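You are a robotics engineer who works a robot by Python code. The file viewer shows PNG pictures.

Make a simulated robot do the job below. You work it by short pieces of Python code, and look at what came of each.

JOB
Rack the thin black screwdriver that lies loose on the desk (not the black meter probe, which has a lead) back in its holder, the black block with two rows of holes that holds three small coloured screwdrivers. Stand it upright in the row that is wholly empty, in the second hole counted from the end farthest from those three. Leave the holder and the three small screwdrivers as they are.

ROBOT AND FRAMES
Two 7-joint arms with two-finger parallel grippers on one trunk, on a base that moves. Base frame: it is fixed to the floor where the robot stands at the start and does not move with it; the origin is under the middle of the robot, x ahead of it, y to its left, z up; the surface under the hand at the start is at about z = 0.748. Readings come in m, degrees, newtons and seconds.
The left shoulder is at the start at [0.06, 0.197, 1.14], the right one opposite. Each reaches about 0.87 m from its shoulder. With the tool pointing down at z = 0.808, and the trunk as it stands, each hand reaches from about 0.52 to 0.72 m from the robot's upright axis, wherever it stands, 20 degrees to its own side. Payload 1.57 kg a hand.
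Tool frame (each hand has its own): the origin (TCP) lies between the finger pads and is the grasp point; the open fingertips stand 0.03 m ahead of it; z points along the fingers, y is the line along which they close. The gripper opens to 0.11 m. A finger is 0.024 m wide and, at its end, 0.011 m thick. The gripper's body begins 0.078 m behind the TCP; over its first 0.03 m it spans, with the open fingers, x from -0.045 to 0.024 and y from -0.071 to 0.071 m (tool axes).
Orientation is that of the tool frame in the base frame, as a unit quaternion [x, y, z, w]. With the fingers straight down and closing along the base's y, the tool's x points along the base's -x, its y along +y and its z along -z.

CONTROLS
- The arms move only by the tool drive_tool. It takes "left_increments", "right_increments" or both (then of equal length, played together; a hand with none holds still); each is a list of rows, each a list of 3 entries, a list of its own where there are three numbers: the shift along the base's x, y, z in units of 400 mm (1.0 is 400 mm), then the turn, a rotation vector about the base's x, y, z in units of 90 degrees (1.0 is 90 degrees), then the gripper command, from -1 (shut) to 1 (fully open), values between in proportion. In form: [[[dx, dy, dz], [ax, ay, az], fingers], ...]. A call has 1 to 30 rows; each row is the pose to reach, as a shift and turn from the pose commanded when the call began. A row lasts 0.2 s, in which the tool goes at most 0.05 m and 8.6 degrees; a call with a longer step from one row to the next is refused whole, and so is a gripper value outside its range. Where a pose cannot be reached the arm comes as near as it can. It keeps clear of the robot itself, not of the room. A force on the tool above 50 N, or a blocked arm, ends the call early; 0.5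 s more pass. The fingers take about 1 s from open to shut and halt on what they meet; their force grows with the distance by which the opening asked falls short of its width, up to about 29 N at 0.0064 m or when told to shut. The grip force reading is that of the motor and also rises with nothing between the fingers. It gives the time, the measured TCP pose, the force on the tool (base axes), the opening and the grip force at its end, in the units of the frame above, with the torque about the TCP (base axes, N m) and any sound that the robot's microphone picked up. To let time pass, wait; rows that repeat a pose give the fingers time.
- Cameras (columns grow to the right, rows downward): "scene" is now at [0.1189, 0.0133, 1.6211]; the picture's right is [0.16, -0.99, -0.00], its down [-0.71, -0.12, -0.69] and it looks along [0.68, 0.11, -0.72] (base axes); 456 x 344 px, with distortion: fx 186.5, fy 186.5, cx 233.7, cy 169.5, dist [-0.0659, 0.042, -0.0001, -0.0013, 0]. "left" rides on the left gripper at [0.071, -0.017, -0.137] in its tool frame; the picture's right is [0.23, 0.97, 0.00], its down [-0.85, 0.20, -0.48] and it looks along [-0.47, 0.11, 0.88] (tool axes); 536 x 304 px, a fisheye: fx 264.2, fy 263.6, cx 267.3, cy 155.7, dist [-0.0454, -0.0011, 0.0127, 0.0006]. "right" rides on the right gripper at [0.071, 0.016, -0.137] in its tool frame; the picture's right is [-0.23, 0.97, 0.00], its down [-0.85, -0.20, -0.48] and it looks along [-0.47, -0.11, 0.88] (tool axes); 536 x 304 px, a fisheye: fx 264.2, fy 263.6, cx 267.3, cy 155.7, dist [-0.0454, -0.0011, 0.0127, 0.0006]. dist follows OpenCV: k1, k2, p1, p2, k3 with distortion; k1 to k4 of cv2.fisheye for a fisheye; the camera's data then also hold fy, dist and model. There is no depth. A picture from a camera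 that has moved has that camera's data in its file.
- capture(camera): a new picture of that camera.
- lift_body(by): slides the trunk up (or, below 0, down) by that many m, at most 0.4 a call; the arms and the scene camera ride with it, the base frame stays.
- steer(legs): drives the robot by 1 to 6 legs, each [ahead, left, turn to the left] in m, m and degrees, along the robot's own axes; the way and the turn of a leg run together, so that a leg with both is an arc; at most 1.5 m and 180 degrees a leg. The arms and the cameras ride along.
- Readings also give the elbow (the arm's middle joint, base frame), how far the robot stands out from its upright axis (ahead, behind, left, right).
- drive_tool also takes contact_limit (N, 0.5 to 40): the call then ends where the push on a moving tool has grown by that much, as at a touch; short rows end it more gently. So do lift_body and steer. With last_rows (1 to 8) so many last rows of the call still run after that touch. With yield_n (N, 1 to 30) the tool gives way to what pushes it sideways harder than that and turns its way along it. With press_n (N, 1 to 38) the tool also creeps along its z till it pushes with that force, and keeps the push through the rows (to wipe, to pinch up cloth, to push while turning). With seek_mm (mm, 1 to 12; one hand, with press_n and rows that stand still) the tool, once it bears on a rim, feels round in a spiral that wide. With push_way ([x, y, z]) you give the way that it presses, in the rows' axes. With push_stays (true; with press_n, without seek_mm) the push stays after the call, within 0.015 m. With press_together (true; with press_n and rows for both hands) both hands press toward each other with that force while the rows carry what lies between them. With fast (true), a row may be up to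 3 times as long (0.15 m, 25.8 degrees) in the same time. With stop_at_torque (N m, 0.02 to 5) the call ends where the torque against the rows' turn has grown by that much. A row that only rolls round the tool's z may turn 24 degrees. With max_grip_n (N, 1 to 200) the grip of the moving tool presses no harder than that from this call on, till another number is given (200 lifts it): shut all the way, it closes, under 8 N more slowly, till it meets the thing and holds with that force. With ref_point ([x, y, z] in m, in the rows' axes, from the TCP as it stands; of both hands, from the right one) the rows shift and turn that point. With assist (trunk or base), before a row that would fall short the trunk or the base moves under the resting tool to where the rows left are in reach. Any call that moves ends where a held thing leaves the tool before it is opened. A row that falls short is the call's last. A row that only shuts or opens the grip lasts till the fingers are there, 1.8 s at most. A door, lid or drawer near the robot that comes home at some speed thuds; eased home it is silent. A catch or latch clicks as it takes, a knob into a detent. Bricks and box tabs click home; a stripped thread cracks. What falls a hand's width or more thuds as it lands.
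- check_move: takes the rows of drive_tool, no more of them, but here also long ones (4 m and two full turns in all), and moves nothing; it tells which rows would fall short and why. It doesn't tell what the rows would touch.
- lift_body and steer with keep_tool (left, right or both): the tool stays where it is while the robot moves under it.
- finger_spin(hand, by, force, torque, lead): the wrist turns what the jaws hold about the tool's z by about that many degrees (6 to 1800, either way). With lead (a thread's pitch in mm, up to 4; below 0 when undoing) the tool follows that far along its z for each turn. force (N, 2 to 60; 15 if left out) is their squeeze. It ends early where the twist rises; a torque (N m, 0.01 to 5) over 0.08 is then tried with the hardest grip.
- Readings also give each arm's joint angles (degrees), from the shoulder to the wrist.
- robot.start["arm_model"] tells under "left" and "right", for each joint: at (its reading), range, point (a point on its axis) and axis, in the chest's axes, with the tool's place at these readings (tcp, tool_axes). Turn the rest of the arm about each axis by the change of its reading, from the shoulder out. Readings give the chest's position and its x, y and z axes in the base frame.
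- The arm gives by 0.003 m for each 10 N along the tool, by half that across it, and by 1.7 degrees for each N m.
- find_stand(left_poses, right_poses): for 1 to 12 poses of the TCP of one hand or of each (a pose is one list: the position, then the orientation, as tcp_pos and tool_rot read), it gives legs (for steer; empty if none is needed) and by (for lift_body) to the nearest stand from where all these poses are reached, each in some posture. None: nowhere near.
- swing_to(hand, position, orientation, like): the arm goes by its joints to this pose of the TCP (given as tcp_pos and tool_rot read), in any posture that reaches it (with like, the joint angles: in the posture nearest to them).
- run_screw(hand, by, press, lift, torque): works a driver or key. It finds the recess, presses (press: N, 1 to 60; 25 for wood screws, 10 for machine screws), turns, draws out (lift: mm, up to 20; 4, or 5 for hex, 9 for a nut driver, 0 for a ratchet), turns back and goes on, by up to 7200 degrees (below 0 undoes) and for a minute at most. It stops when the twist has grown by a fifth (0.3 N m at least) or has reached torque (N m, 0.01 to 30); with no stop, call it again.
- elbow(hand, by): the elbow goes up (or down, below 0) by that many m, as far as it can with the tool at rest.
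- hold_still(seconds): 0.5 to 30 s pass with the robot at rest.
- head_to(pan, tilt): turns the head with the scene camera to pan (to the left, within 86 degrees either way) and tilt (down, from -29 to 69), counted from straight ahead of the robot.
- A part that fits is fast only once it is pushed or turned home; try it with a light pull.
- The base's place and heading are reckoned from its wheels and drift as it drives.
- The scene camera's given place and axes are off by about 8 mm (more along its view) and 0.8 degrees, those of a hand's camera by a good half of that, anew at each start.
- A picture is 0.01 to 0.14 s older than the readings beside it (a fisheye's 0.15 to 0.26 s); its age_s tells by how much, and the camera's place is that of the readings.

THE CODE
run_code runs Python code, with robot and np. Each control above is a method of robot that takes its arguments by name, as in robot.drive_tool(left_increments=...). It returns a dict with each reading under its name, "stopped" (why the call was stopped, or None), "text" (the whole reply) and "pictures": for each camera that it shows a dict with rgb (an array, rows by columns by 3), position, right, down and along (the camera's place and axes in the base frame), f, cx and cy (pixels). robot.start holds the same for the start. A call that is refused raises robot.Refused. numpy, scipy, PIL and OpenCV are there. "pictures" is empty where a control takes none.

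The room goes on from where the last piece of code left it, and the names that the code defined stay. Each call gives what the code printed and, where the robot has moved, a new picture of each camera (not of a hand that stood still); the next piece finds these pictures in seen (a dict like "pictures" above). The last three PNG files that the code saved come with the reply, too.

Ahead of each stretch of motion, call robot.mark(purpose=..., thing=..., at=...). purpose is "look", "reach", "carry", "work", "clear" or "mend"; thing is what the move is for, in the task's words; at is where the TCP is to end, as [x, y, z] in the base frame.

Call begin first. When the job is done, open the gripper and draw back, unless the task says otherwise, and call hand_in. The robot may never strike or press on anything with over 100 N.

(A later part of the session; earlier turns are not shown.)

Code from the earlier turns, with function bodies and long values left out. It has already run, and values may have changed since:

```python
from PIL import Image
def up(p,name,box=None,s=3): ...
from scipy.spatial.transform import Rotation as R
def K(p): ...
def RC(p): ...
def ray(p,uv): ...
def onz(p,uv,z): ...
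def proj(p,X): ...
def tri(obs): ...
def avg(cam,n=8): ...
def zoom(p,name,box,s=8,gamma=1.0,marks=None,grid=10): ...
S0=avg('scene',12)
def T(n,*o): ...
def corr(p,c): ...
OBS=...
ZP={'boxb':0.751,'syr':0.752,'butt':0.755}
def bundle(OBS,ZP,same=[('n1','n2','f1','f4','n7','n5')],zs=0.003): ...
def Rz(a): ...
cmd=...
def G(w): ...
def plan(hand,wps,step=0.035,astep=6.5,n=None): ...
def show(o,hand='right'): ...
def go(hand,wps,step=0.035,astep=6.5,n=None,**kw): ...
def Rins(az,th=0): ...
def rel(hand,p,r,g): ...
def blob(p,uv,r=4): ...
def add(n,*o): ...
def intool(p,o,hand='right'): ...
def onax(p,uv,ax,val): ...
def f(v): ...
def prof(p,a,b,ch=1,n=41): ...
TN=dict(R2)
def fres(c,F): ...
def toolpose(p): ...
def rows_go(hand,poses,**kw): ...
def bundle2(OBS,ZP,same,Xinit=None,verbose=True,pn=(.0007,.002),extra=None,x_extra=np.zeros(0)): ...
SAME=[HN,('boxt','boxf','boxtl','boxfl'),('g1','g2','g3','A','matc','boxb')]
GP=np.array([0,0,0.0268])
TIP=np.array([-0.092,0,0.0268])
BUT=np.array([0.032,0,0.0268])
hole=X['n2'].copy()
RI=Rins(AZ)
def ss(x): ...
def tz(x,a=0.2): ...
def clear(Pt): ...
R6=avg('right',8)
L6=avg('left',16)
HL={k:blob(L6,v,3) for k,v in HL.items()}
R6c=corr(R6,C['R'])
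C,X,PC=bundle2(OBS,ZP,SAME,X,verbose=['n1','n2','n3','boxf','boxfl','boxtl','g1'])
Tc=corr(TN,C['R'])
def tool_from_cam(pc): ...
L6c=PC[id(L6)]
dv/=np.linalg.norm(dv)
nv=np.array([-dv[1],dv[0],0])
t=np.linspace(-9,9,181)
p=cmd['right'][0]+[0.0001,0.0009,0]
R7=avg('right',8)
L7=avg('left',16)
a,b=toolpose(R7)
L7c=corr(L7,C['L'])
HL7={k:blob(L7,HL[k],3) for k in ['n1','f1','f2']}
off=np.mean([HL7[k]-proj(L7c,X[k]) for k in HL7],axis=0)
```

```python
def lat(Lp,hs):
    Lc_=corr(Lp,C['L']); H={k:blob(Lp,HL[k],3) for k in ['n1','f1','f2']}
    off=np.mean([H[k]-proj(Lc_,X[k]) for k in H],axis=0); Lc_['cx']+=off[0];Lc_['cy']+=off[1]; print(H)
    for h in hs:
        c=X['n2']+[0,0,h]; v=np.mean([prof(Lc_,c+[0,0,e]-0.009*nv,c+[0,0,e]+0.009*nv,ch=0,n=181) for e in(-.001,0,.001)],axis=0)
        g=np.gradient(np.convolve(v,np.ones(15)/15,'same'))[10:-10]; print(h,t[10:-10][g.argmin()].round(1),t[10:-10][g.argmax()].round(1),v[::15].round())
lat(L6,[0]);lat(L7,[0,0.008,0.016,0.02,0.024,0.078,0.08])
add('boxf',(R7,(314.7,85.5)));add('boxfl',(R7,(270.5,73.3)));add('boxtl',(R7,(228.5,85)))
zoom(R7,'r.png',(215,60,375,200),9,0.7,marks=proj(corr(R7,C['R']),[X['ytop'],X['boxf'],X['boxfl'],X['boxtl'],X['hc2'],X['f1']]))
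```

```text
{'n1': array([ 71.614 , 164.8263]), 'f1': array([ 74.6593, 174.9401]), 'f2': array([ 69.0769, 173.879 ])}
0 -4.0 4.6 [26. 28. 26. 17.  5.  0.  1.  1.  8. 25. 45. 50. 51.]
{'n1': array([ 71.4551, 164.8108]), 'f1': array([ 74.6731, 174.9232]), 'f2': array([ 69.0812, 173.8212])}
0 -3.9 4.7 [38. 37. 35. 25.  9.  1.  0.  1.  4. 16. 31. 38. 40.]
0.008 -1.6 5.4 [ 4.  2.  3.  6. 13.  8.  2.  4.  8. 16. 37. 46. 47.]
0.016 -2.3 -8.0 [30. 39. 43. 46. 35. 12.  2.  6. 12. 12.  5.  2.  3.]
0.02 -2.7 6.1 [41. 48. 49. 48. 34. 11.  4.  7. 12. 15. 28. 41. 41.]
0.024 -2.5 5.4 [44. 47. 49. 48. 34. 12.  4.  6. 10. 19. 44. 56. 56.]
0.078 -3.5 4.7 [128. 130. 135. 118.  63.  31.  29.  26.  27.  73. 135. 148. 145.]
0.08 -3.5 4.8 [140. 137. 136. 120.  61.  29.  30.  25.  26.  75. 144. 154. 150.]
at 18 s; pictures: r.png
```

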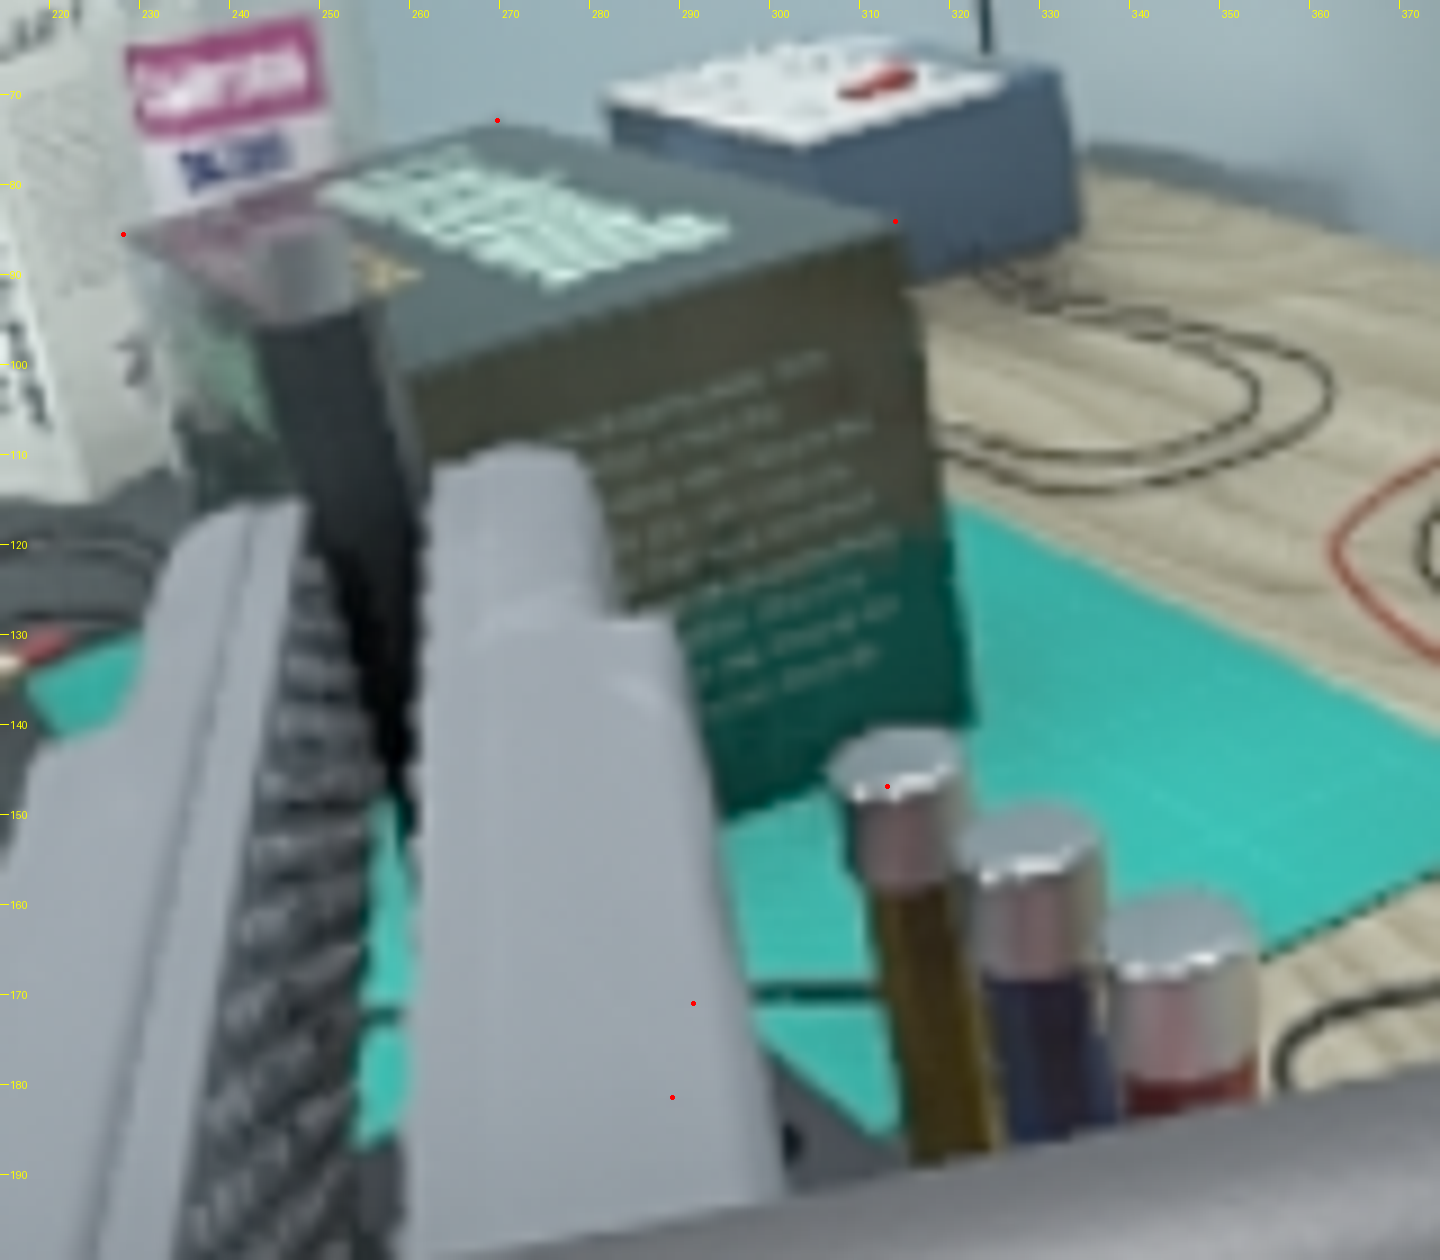

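```python
dR=R.from_rotvec(np.cross([0,0,1],nv)*np.radians(0.5)); RI2=dR*RI
HE=np.array([-0.056,0,0.0268])
p=cmd['right'][0]+RI.apply(HE)+[-0.0011,-0.0005,0]-RI2.apply(HE); print(p)
zs=[p[2]-0.0005,p[2]-0.0015,p[2]-0.003]+list(np.arange(p[2]-0.005,0.850,-0.002))
o=rows_go('right',[((p[0],p[1],z),RI2,-1.0) for z in zs],contact_limit=3.5)
R8=avg('right',8);R8['cam']='R';L8=avg('left',16);L8['cam']='L'
a,b=toolpose(R8);print(a,b.as_quat())
lat(L8,[])
zoom(L8,'a.png',(10,135,110,205),16,0.6)
zoom(R8,'r.png',(0,0,536,304),3,0.7,grid=20)
```

```text
[ 0.5297 -0.2138  0.8927]
t 21.7 stopped stopped in row 15 (right hand): the force on the tool changed by as much as was asked; the commanded pose now lies on the row's line, as far along as the tool got
  tcp_pos [0.528, -0.2139, 0.8705]
  tool_rot [0.565, 0.426, 0.56, -0.43]
  force [-0.6, -0.1, -0.1]
  torque [0.0, -0.01, -0.01]
  gripper_width 0.0084
  grip_force 19.4
  joint angles [42.6, 85.0, 16.0, 71.9, 60.1, 86.7, 28.3]
  elbow [0.2996, -0.3984, 1.1326]
  chest [0.0024, -0.0006, 1.1383] [0.0008, -0.0013, -0.1] []
[ 0.5293 -0.2123  0.8728] [ 0.565   0.4259  0.5602 -0.4307]
{'n1': array([ 71.4996, 164.5561]), 'f1': array([ 74.5173, 174.4864]), 'f2': array([ 68.8964, 173.6226])}
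at 22 s; pictures: scene, right, a.png, r.png
```

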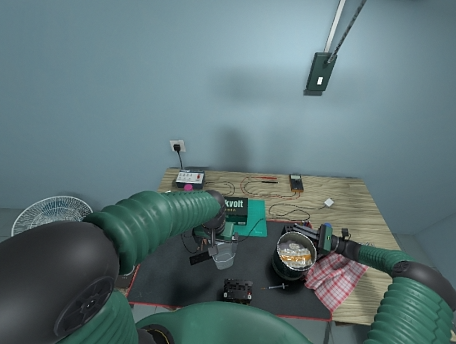

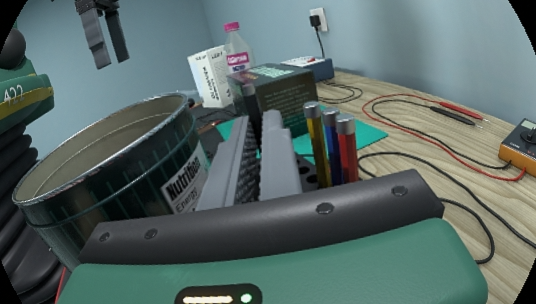

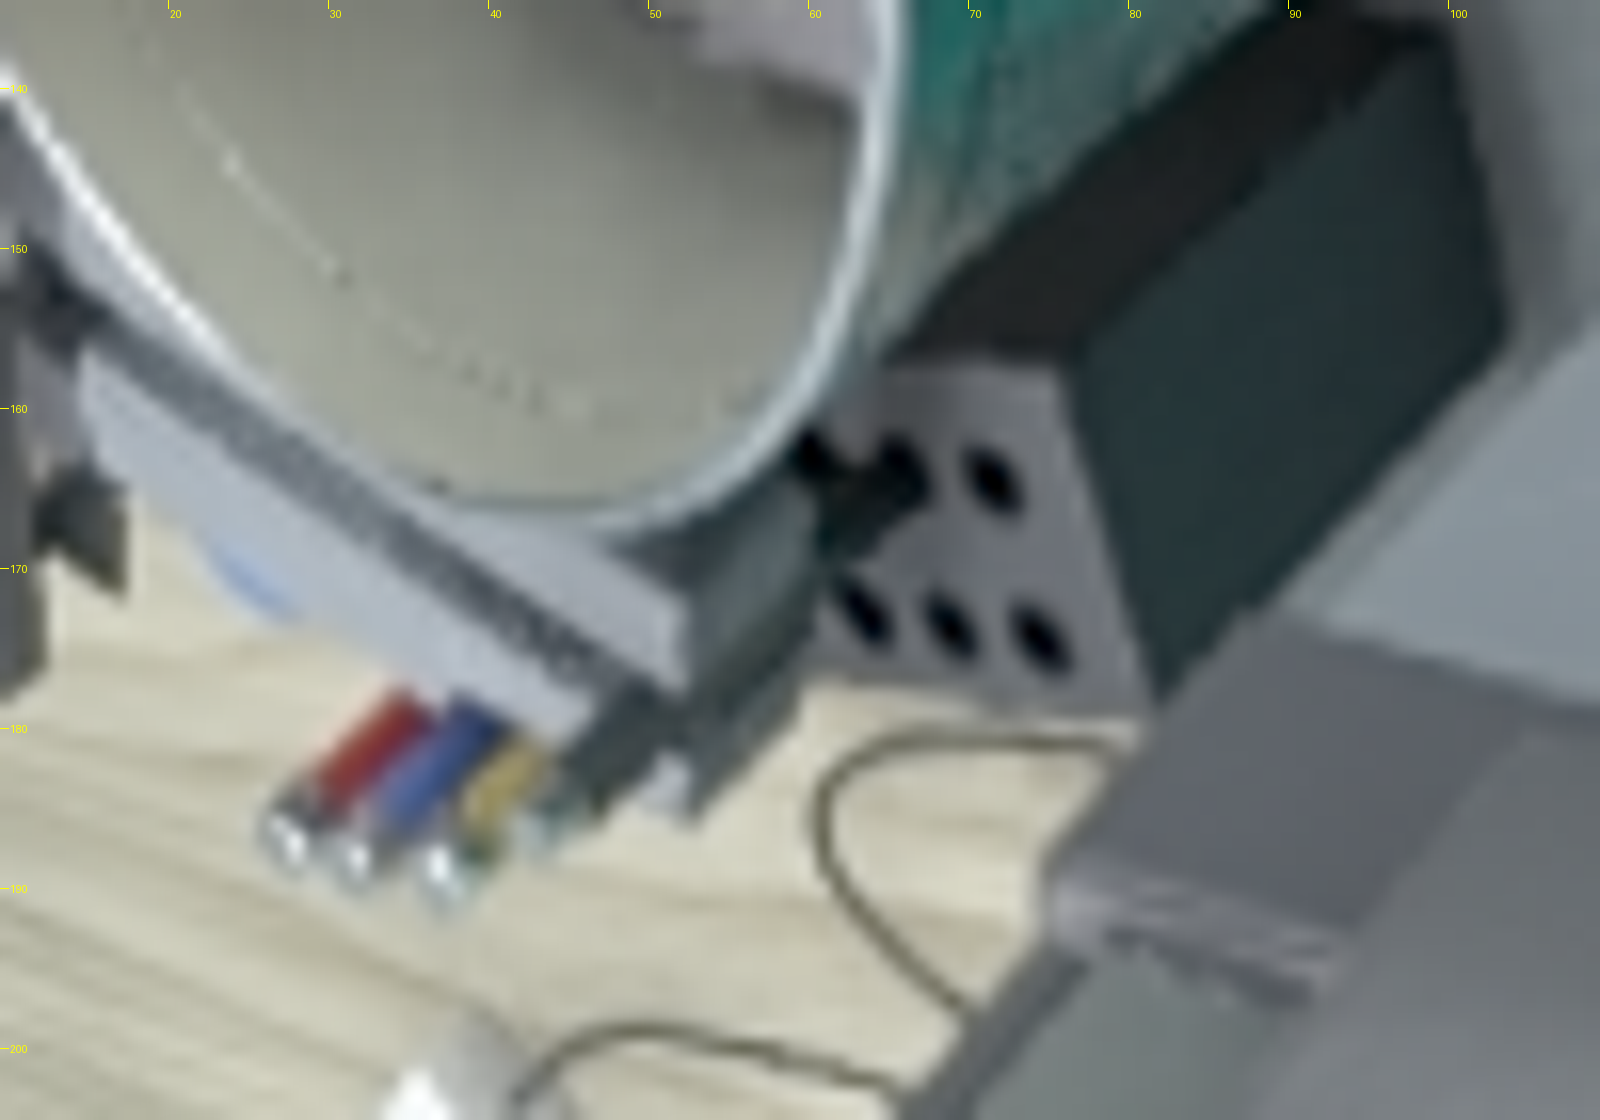

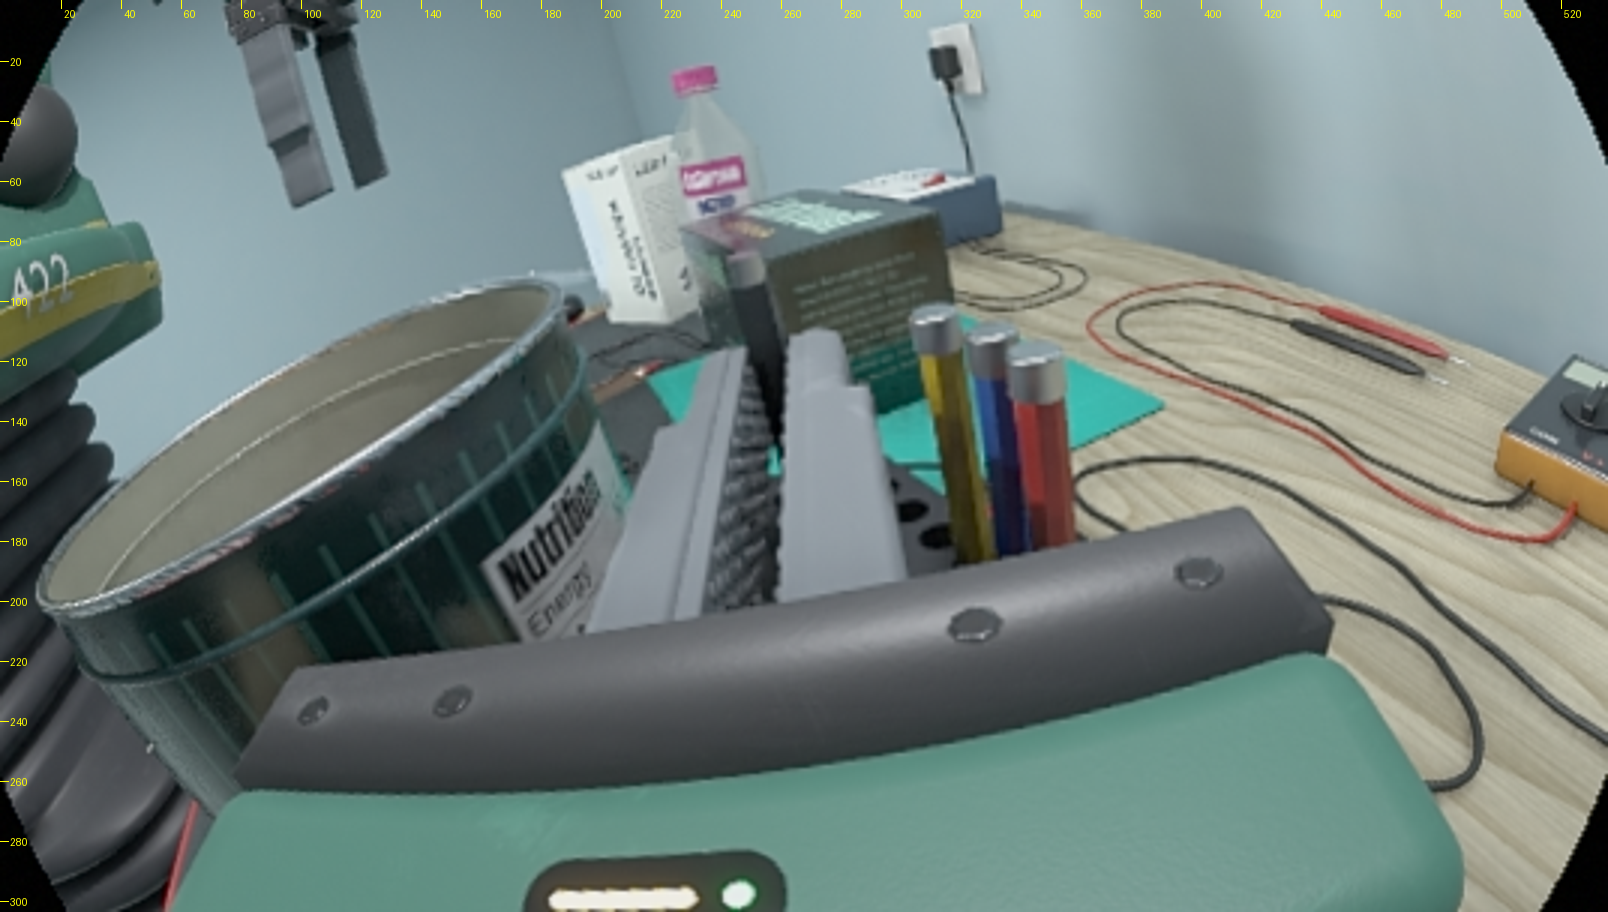

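```python
robot.mark(purpose='work',thing='thin black screwdriver',at=[0.529,-0.213,0.870])
o=robot.drive_tool(right_increments=[[[0,0,0],[0,0,0],-1.0]]*6,press_n=5,push_way=[0,0,-1]); show(o); print(o['text'].split('head pan')[1])
R9=avg('right',8);R9['cam']='R';L9=avg('left',12);L9['cam']='L'
a,b=toolpose(R9);print(a,b.as_quat())
lat(L9,[])
zoom(L9,'a.png',(10,135,110,205),16,0.6)
zoom(R9,'r.png',(190,60,375,215),8,0.7)
```

```text
t 23.1 stopped None
  tcp_pos [0.5283, -0.2139, 0.8703]
  tool_rot [0.563, 0.426, 0.561, -0.432]
  force [0.2, -0.2, 4.1]
  torque [0.09, -0.07, -0.05]
  gripper_width 0.0084
  grip_force 19.9
  joint angles [42.6, 85.4, 16.1, 71.4, 60.1, 86.9, 28.3]
  elbow [0.2959, -0.3996, 1.1311]
  chest [0.0015, -0.0019, 1.1388] [0.0008, -0.0013, -0.1] []
, tilt: [9.2, 46.1]
[ 0.5308 -0.214   0.872 ] [ 0.5637  0.4256  0.5614 -0.4312]
{'n1': array([ 71.5892, 164.4879]), 'f1': array([ 74.7739, 174.5475]), 'f2': array([ 69.2226, 173.6793])}
at 23 s; pictures: scene, right, a.png, r.png
```

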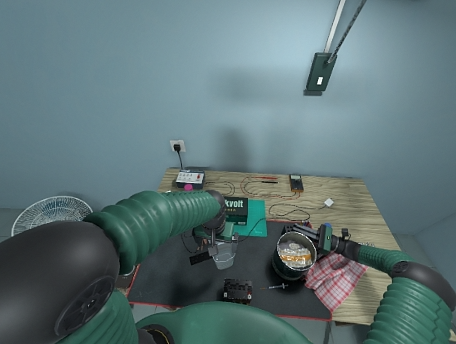

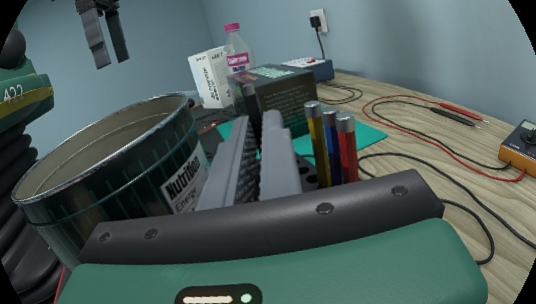

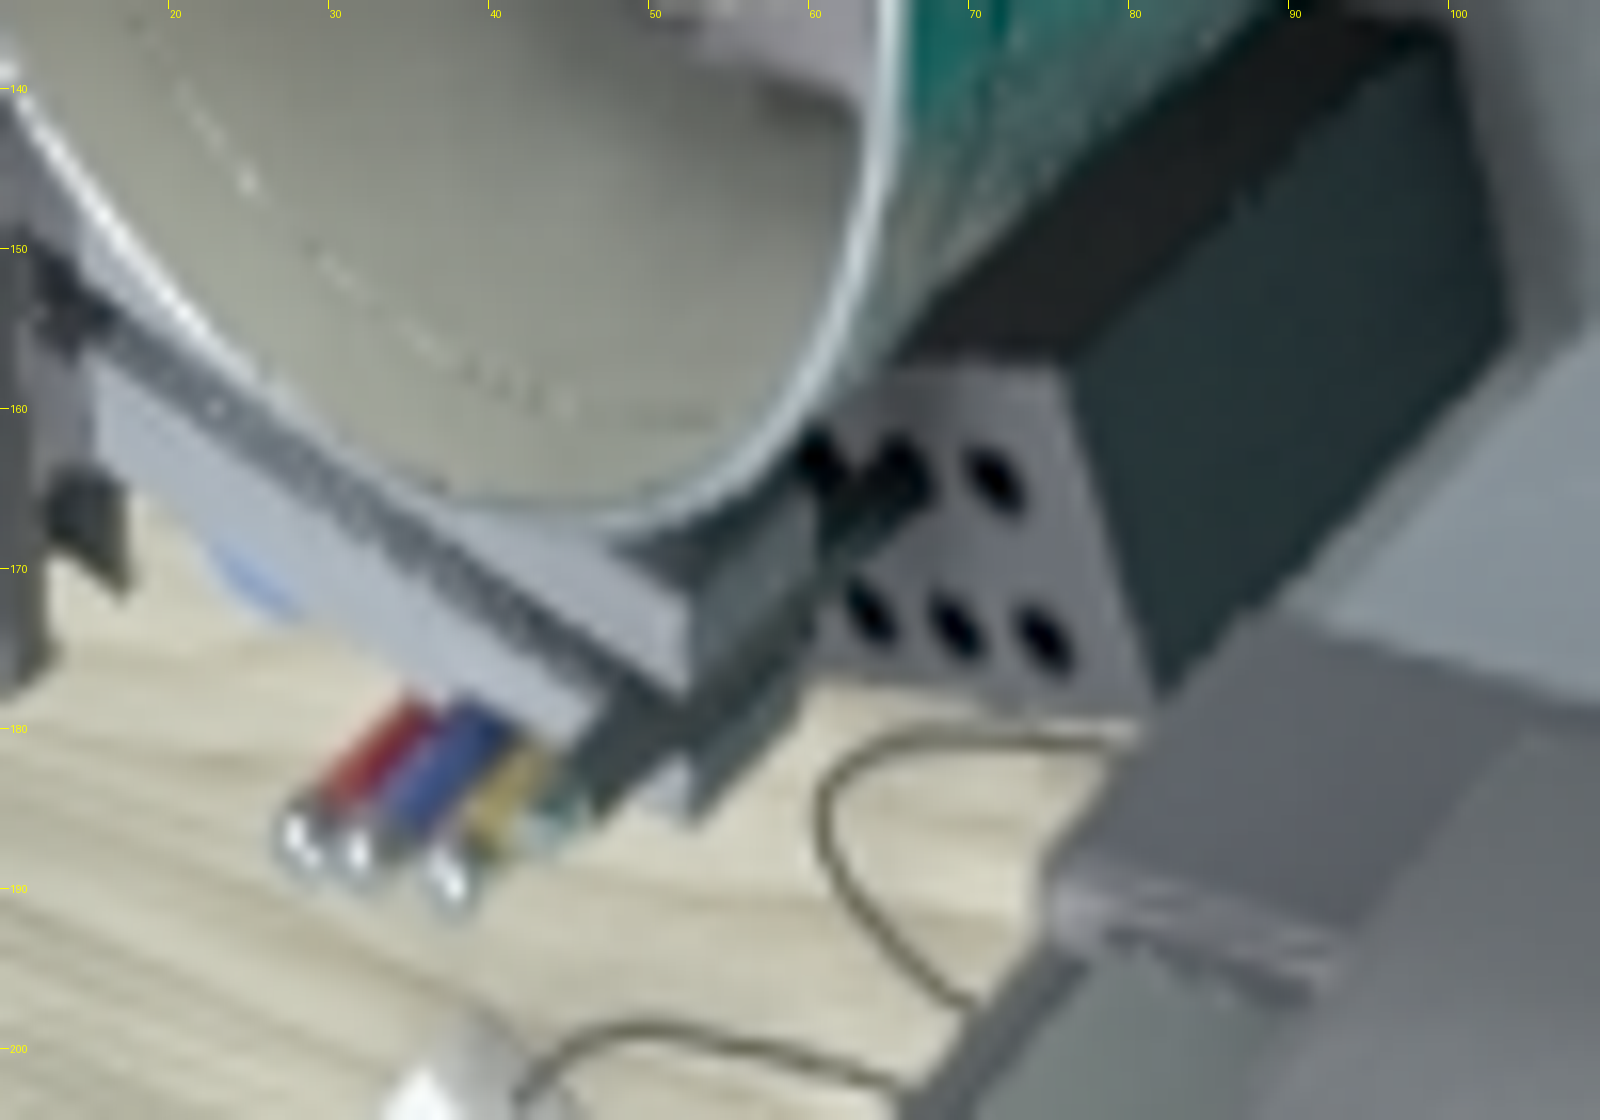

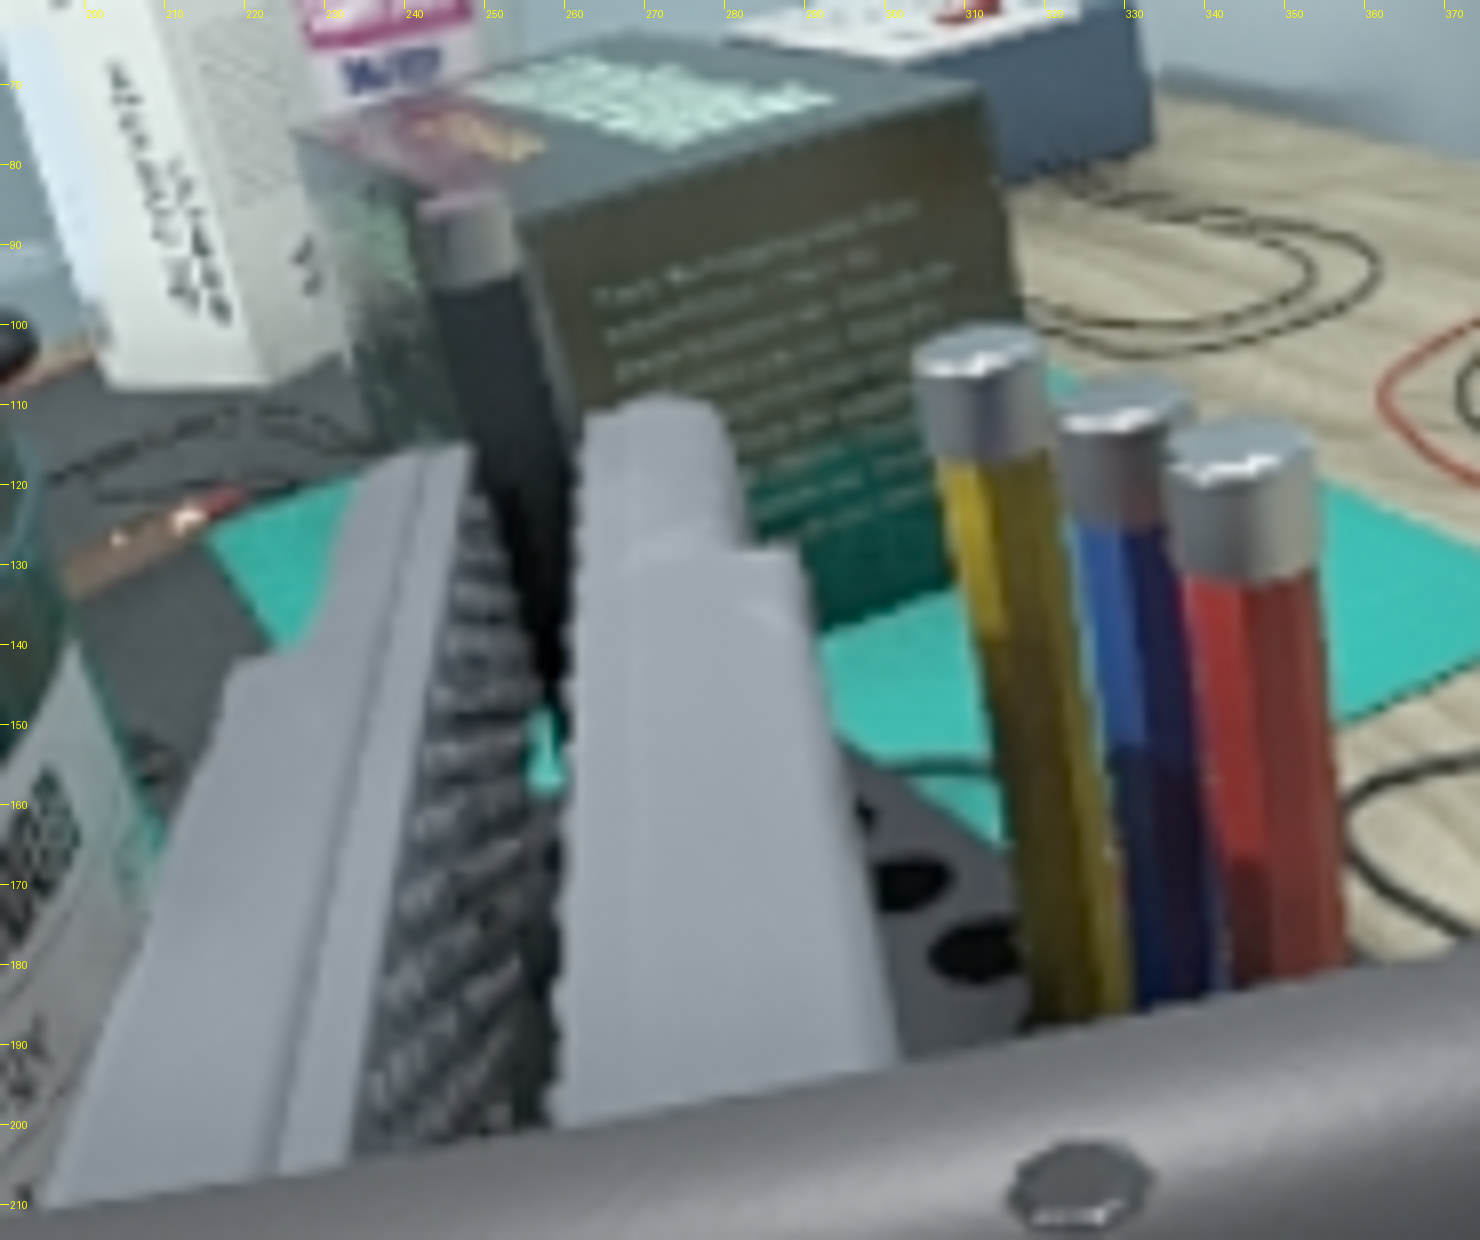

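```python
cmd['right']=[np.array([0.5295,-0.2138,0.871]),RI2,-1.0]
p0=cmd['right'][0].copy(); zt=RI.apply([0,0,1]); up_=np.array([0,0,1.])
seq=[(0,0,.0145)]*4+[(0.004,0.0005,.0145),(0.013,0.003,.0145),(0.028,0.012,.0145),(0.047,0.028,.0145),(0.068,0.047,.0145),(0.088,0.064,.04),(0.104,0.076,.075),(0.115,0.083,.11),(0.12,0.085,.11)]
poses=[(p0-b*zt+h*up_,RI2,float(np.clip(G(w),-1,1))) for b,h,w in seq]
robot.mark(purpose='clear',thing='thin black screwdriver',at=[float(v) for v in poses[-1][0]])
o=rows_go('right',poses); print(o['text'].split('head pan')[1])
RA=avg('right',8);LA=avg('left',12);SA=avg('scene',12)
lat(LA,[])
zoom(LA,'a.png',(10,135,110,205),16,0.6)
zoom(RA,'r.png',(0,0,536,304),3,0.7,grid=20)
Image.fromarray(np.hstack([S0['rgb'][160:320,170:350],SA['rgb'][160:320,170:350]])).resize((1620,720),Image.BICUBIC).save('s.png')
```

```text
t 26.9 stopped None
  tcp_pos [0.4973, -0.3306, 0.9537]
  tool_rot [0.566, 0.428, 0.56, -0.428]
  force [0.2, 0.0, 0.1]
  torque [-0.02, 0.01, 0.02]
  gripper_width 0.11
  grip_force 0.1
  joint angles [52.3, 75.8, 13.0, 68.7, 55.4, 99.7, 36.6]
  elbow [0.2576, -0.4363, 1.1827]
  chest [0.0021, -0.0024, 1.14] [0.0008, -0.0013, -0.1] []
, tilt: [9.2, 46.1]
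{'n1': array([ 71.6563, 164.5217]), 'f1': array([ 74.7062, 174.4463]), 'f2': array([ 69.2417, 173.7483])}
at 27 s; pictures: scene, right, a.png, r.png, s.png
```

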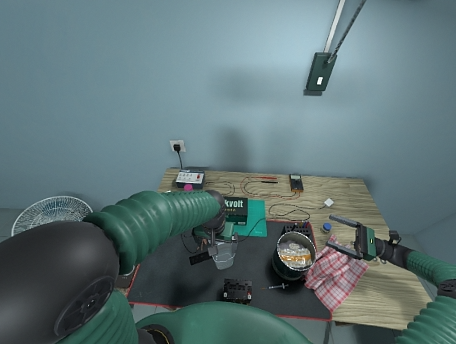

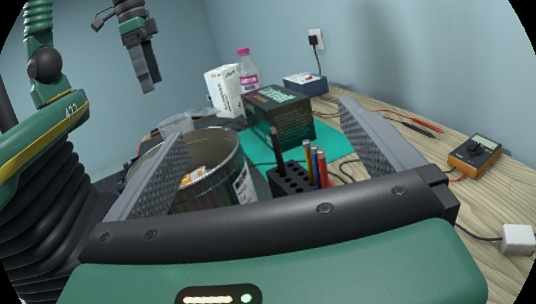

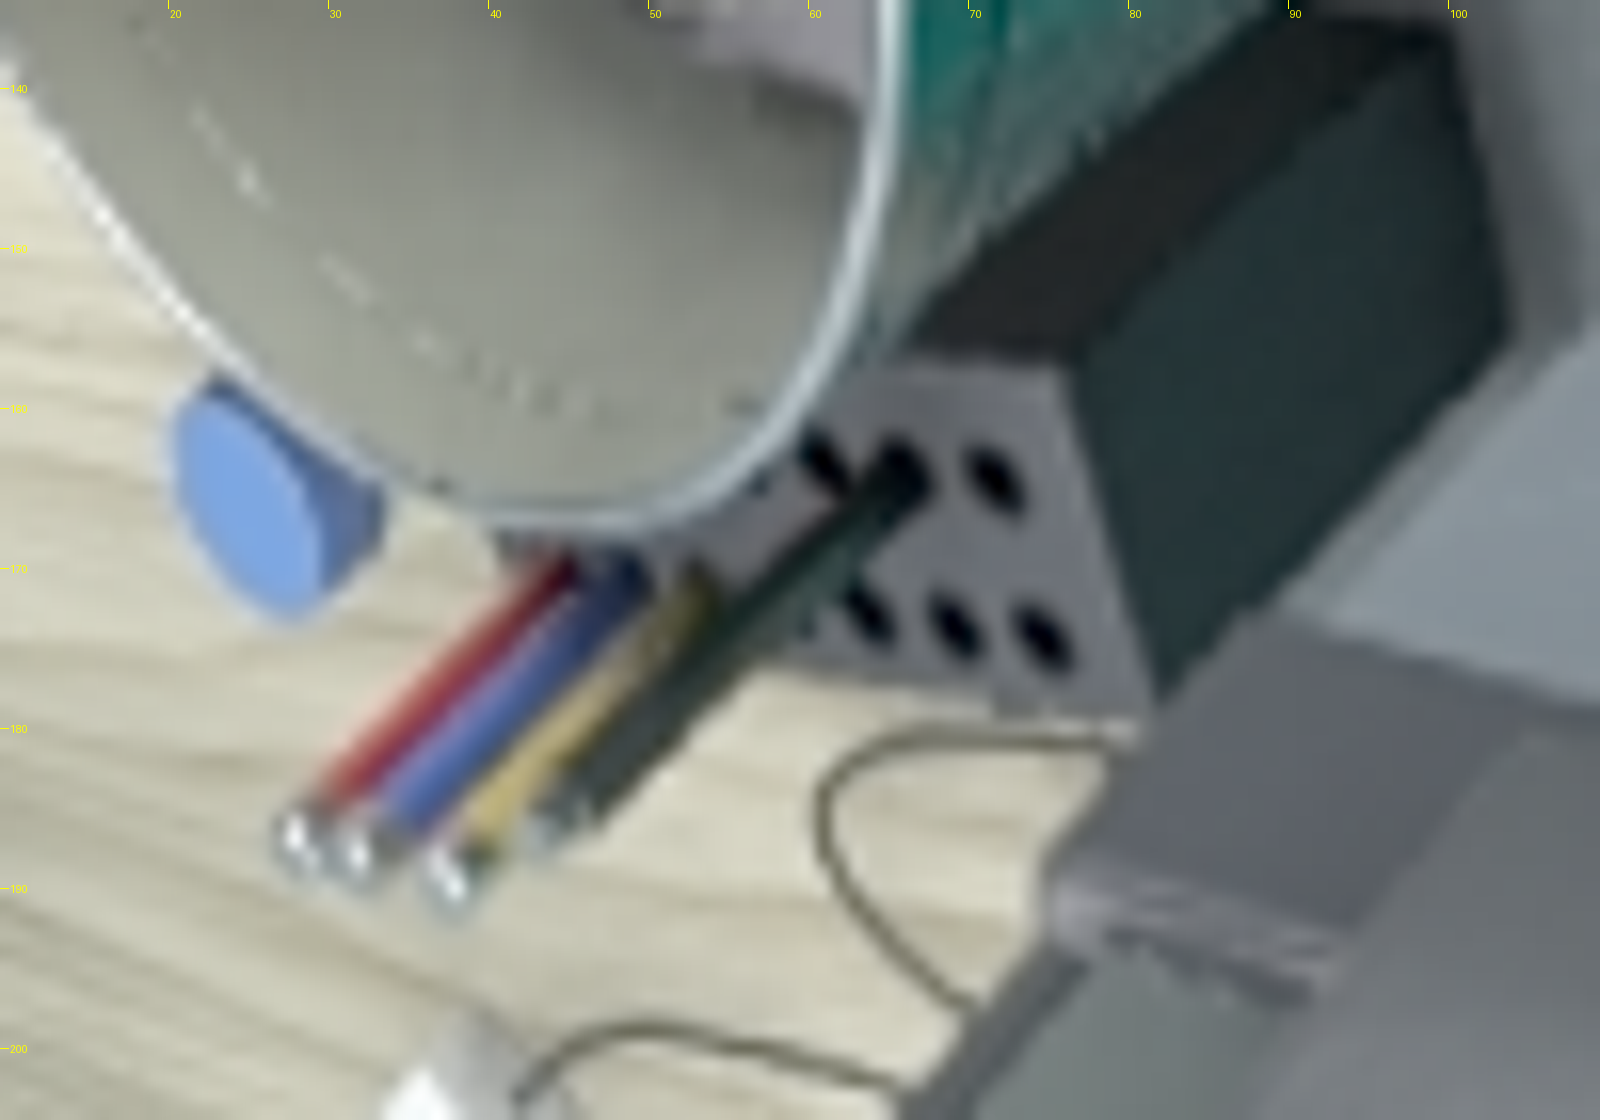

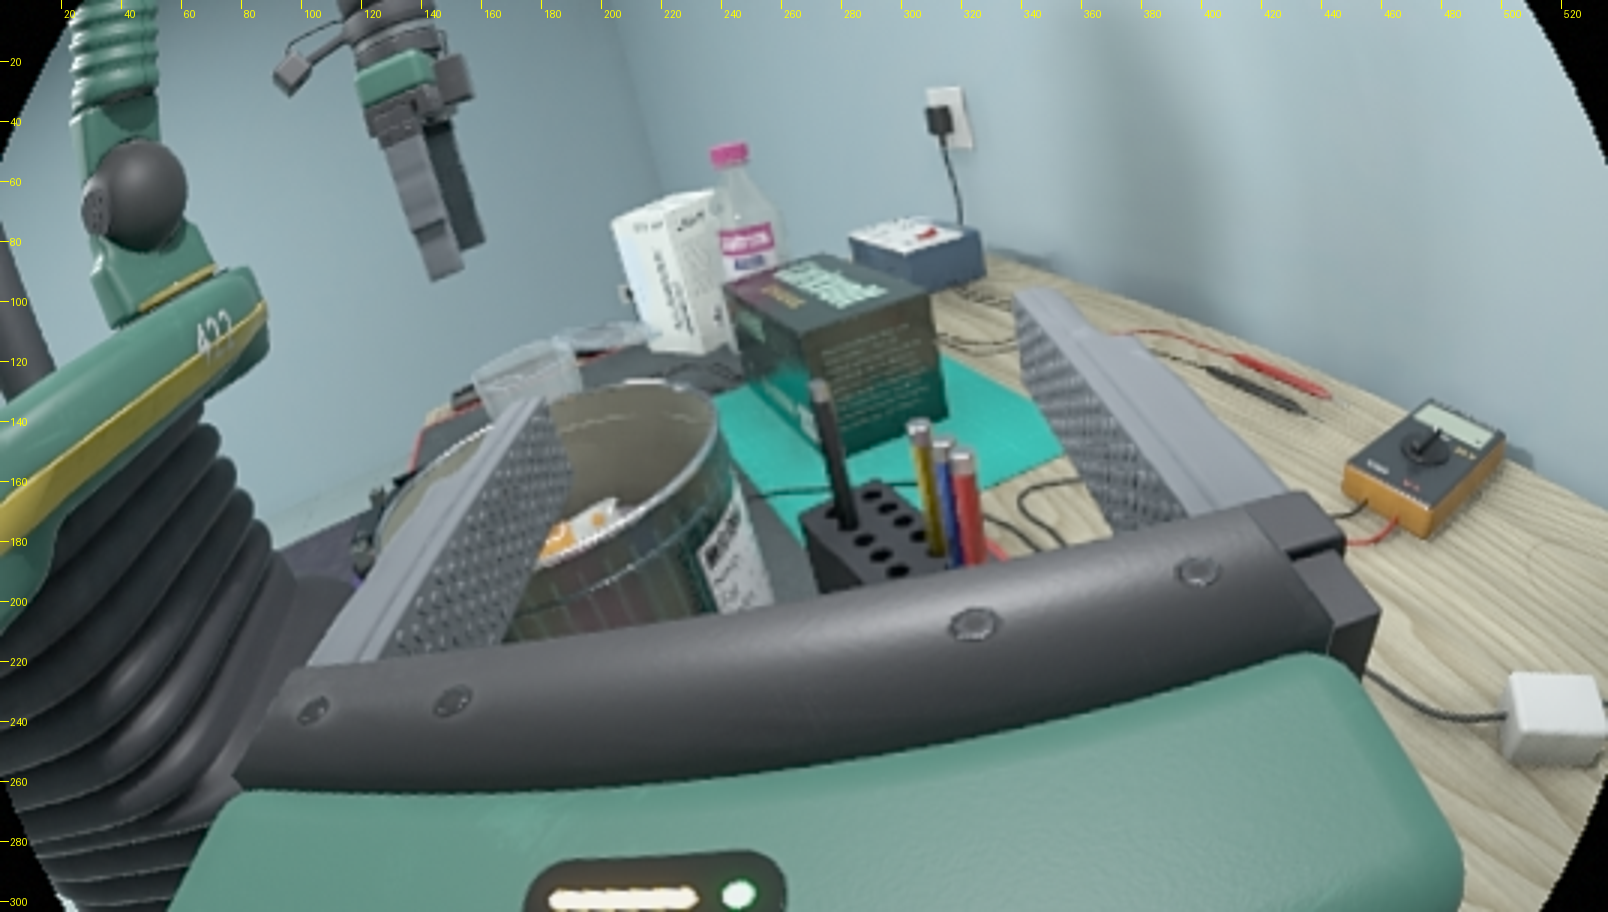

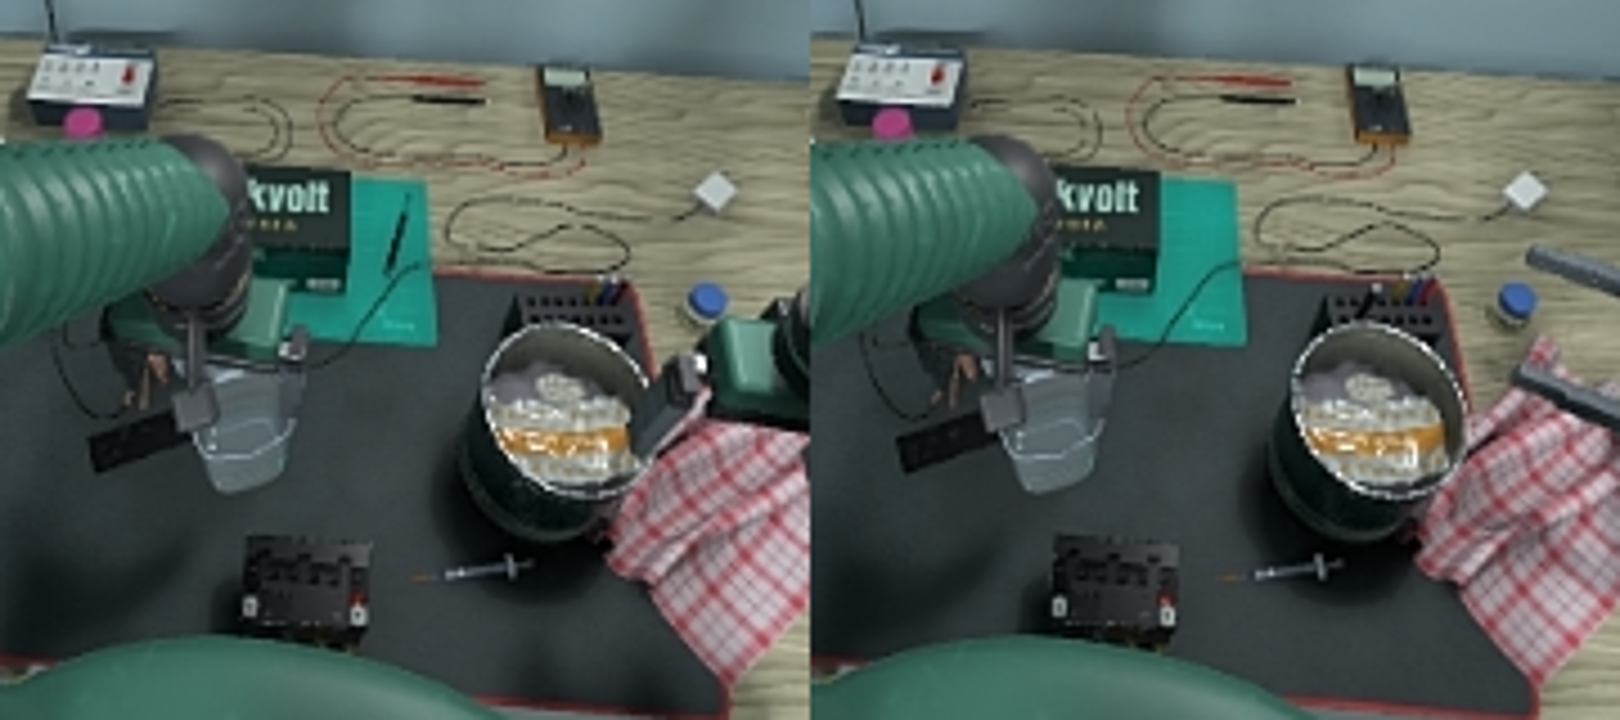

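Request:
hand_in()

```text
Handed in.
```

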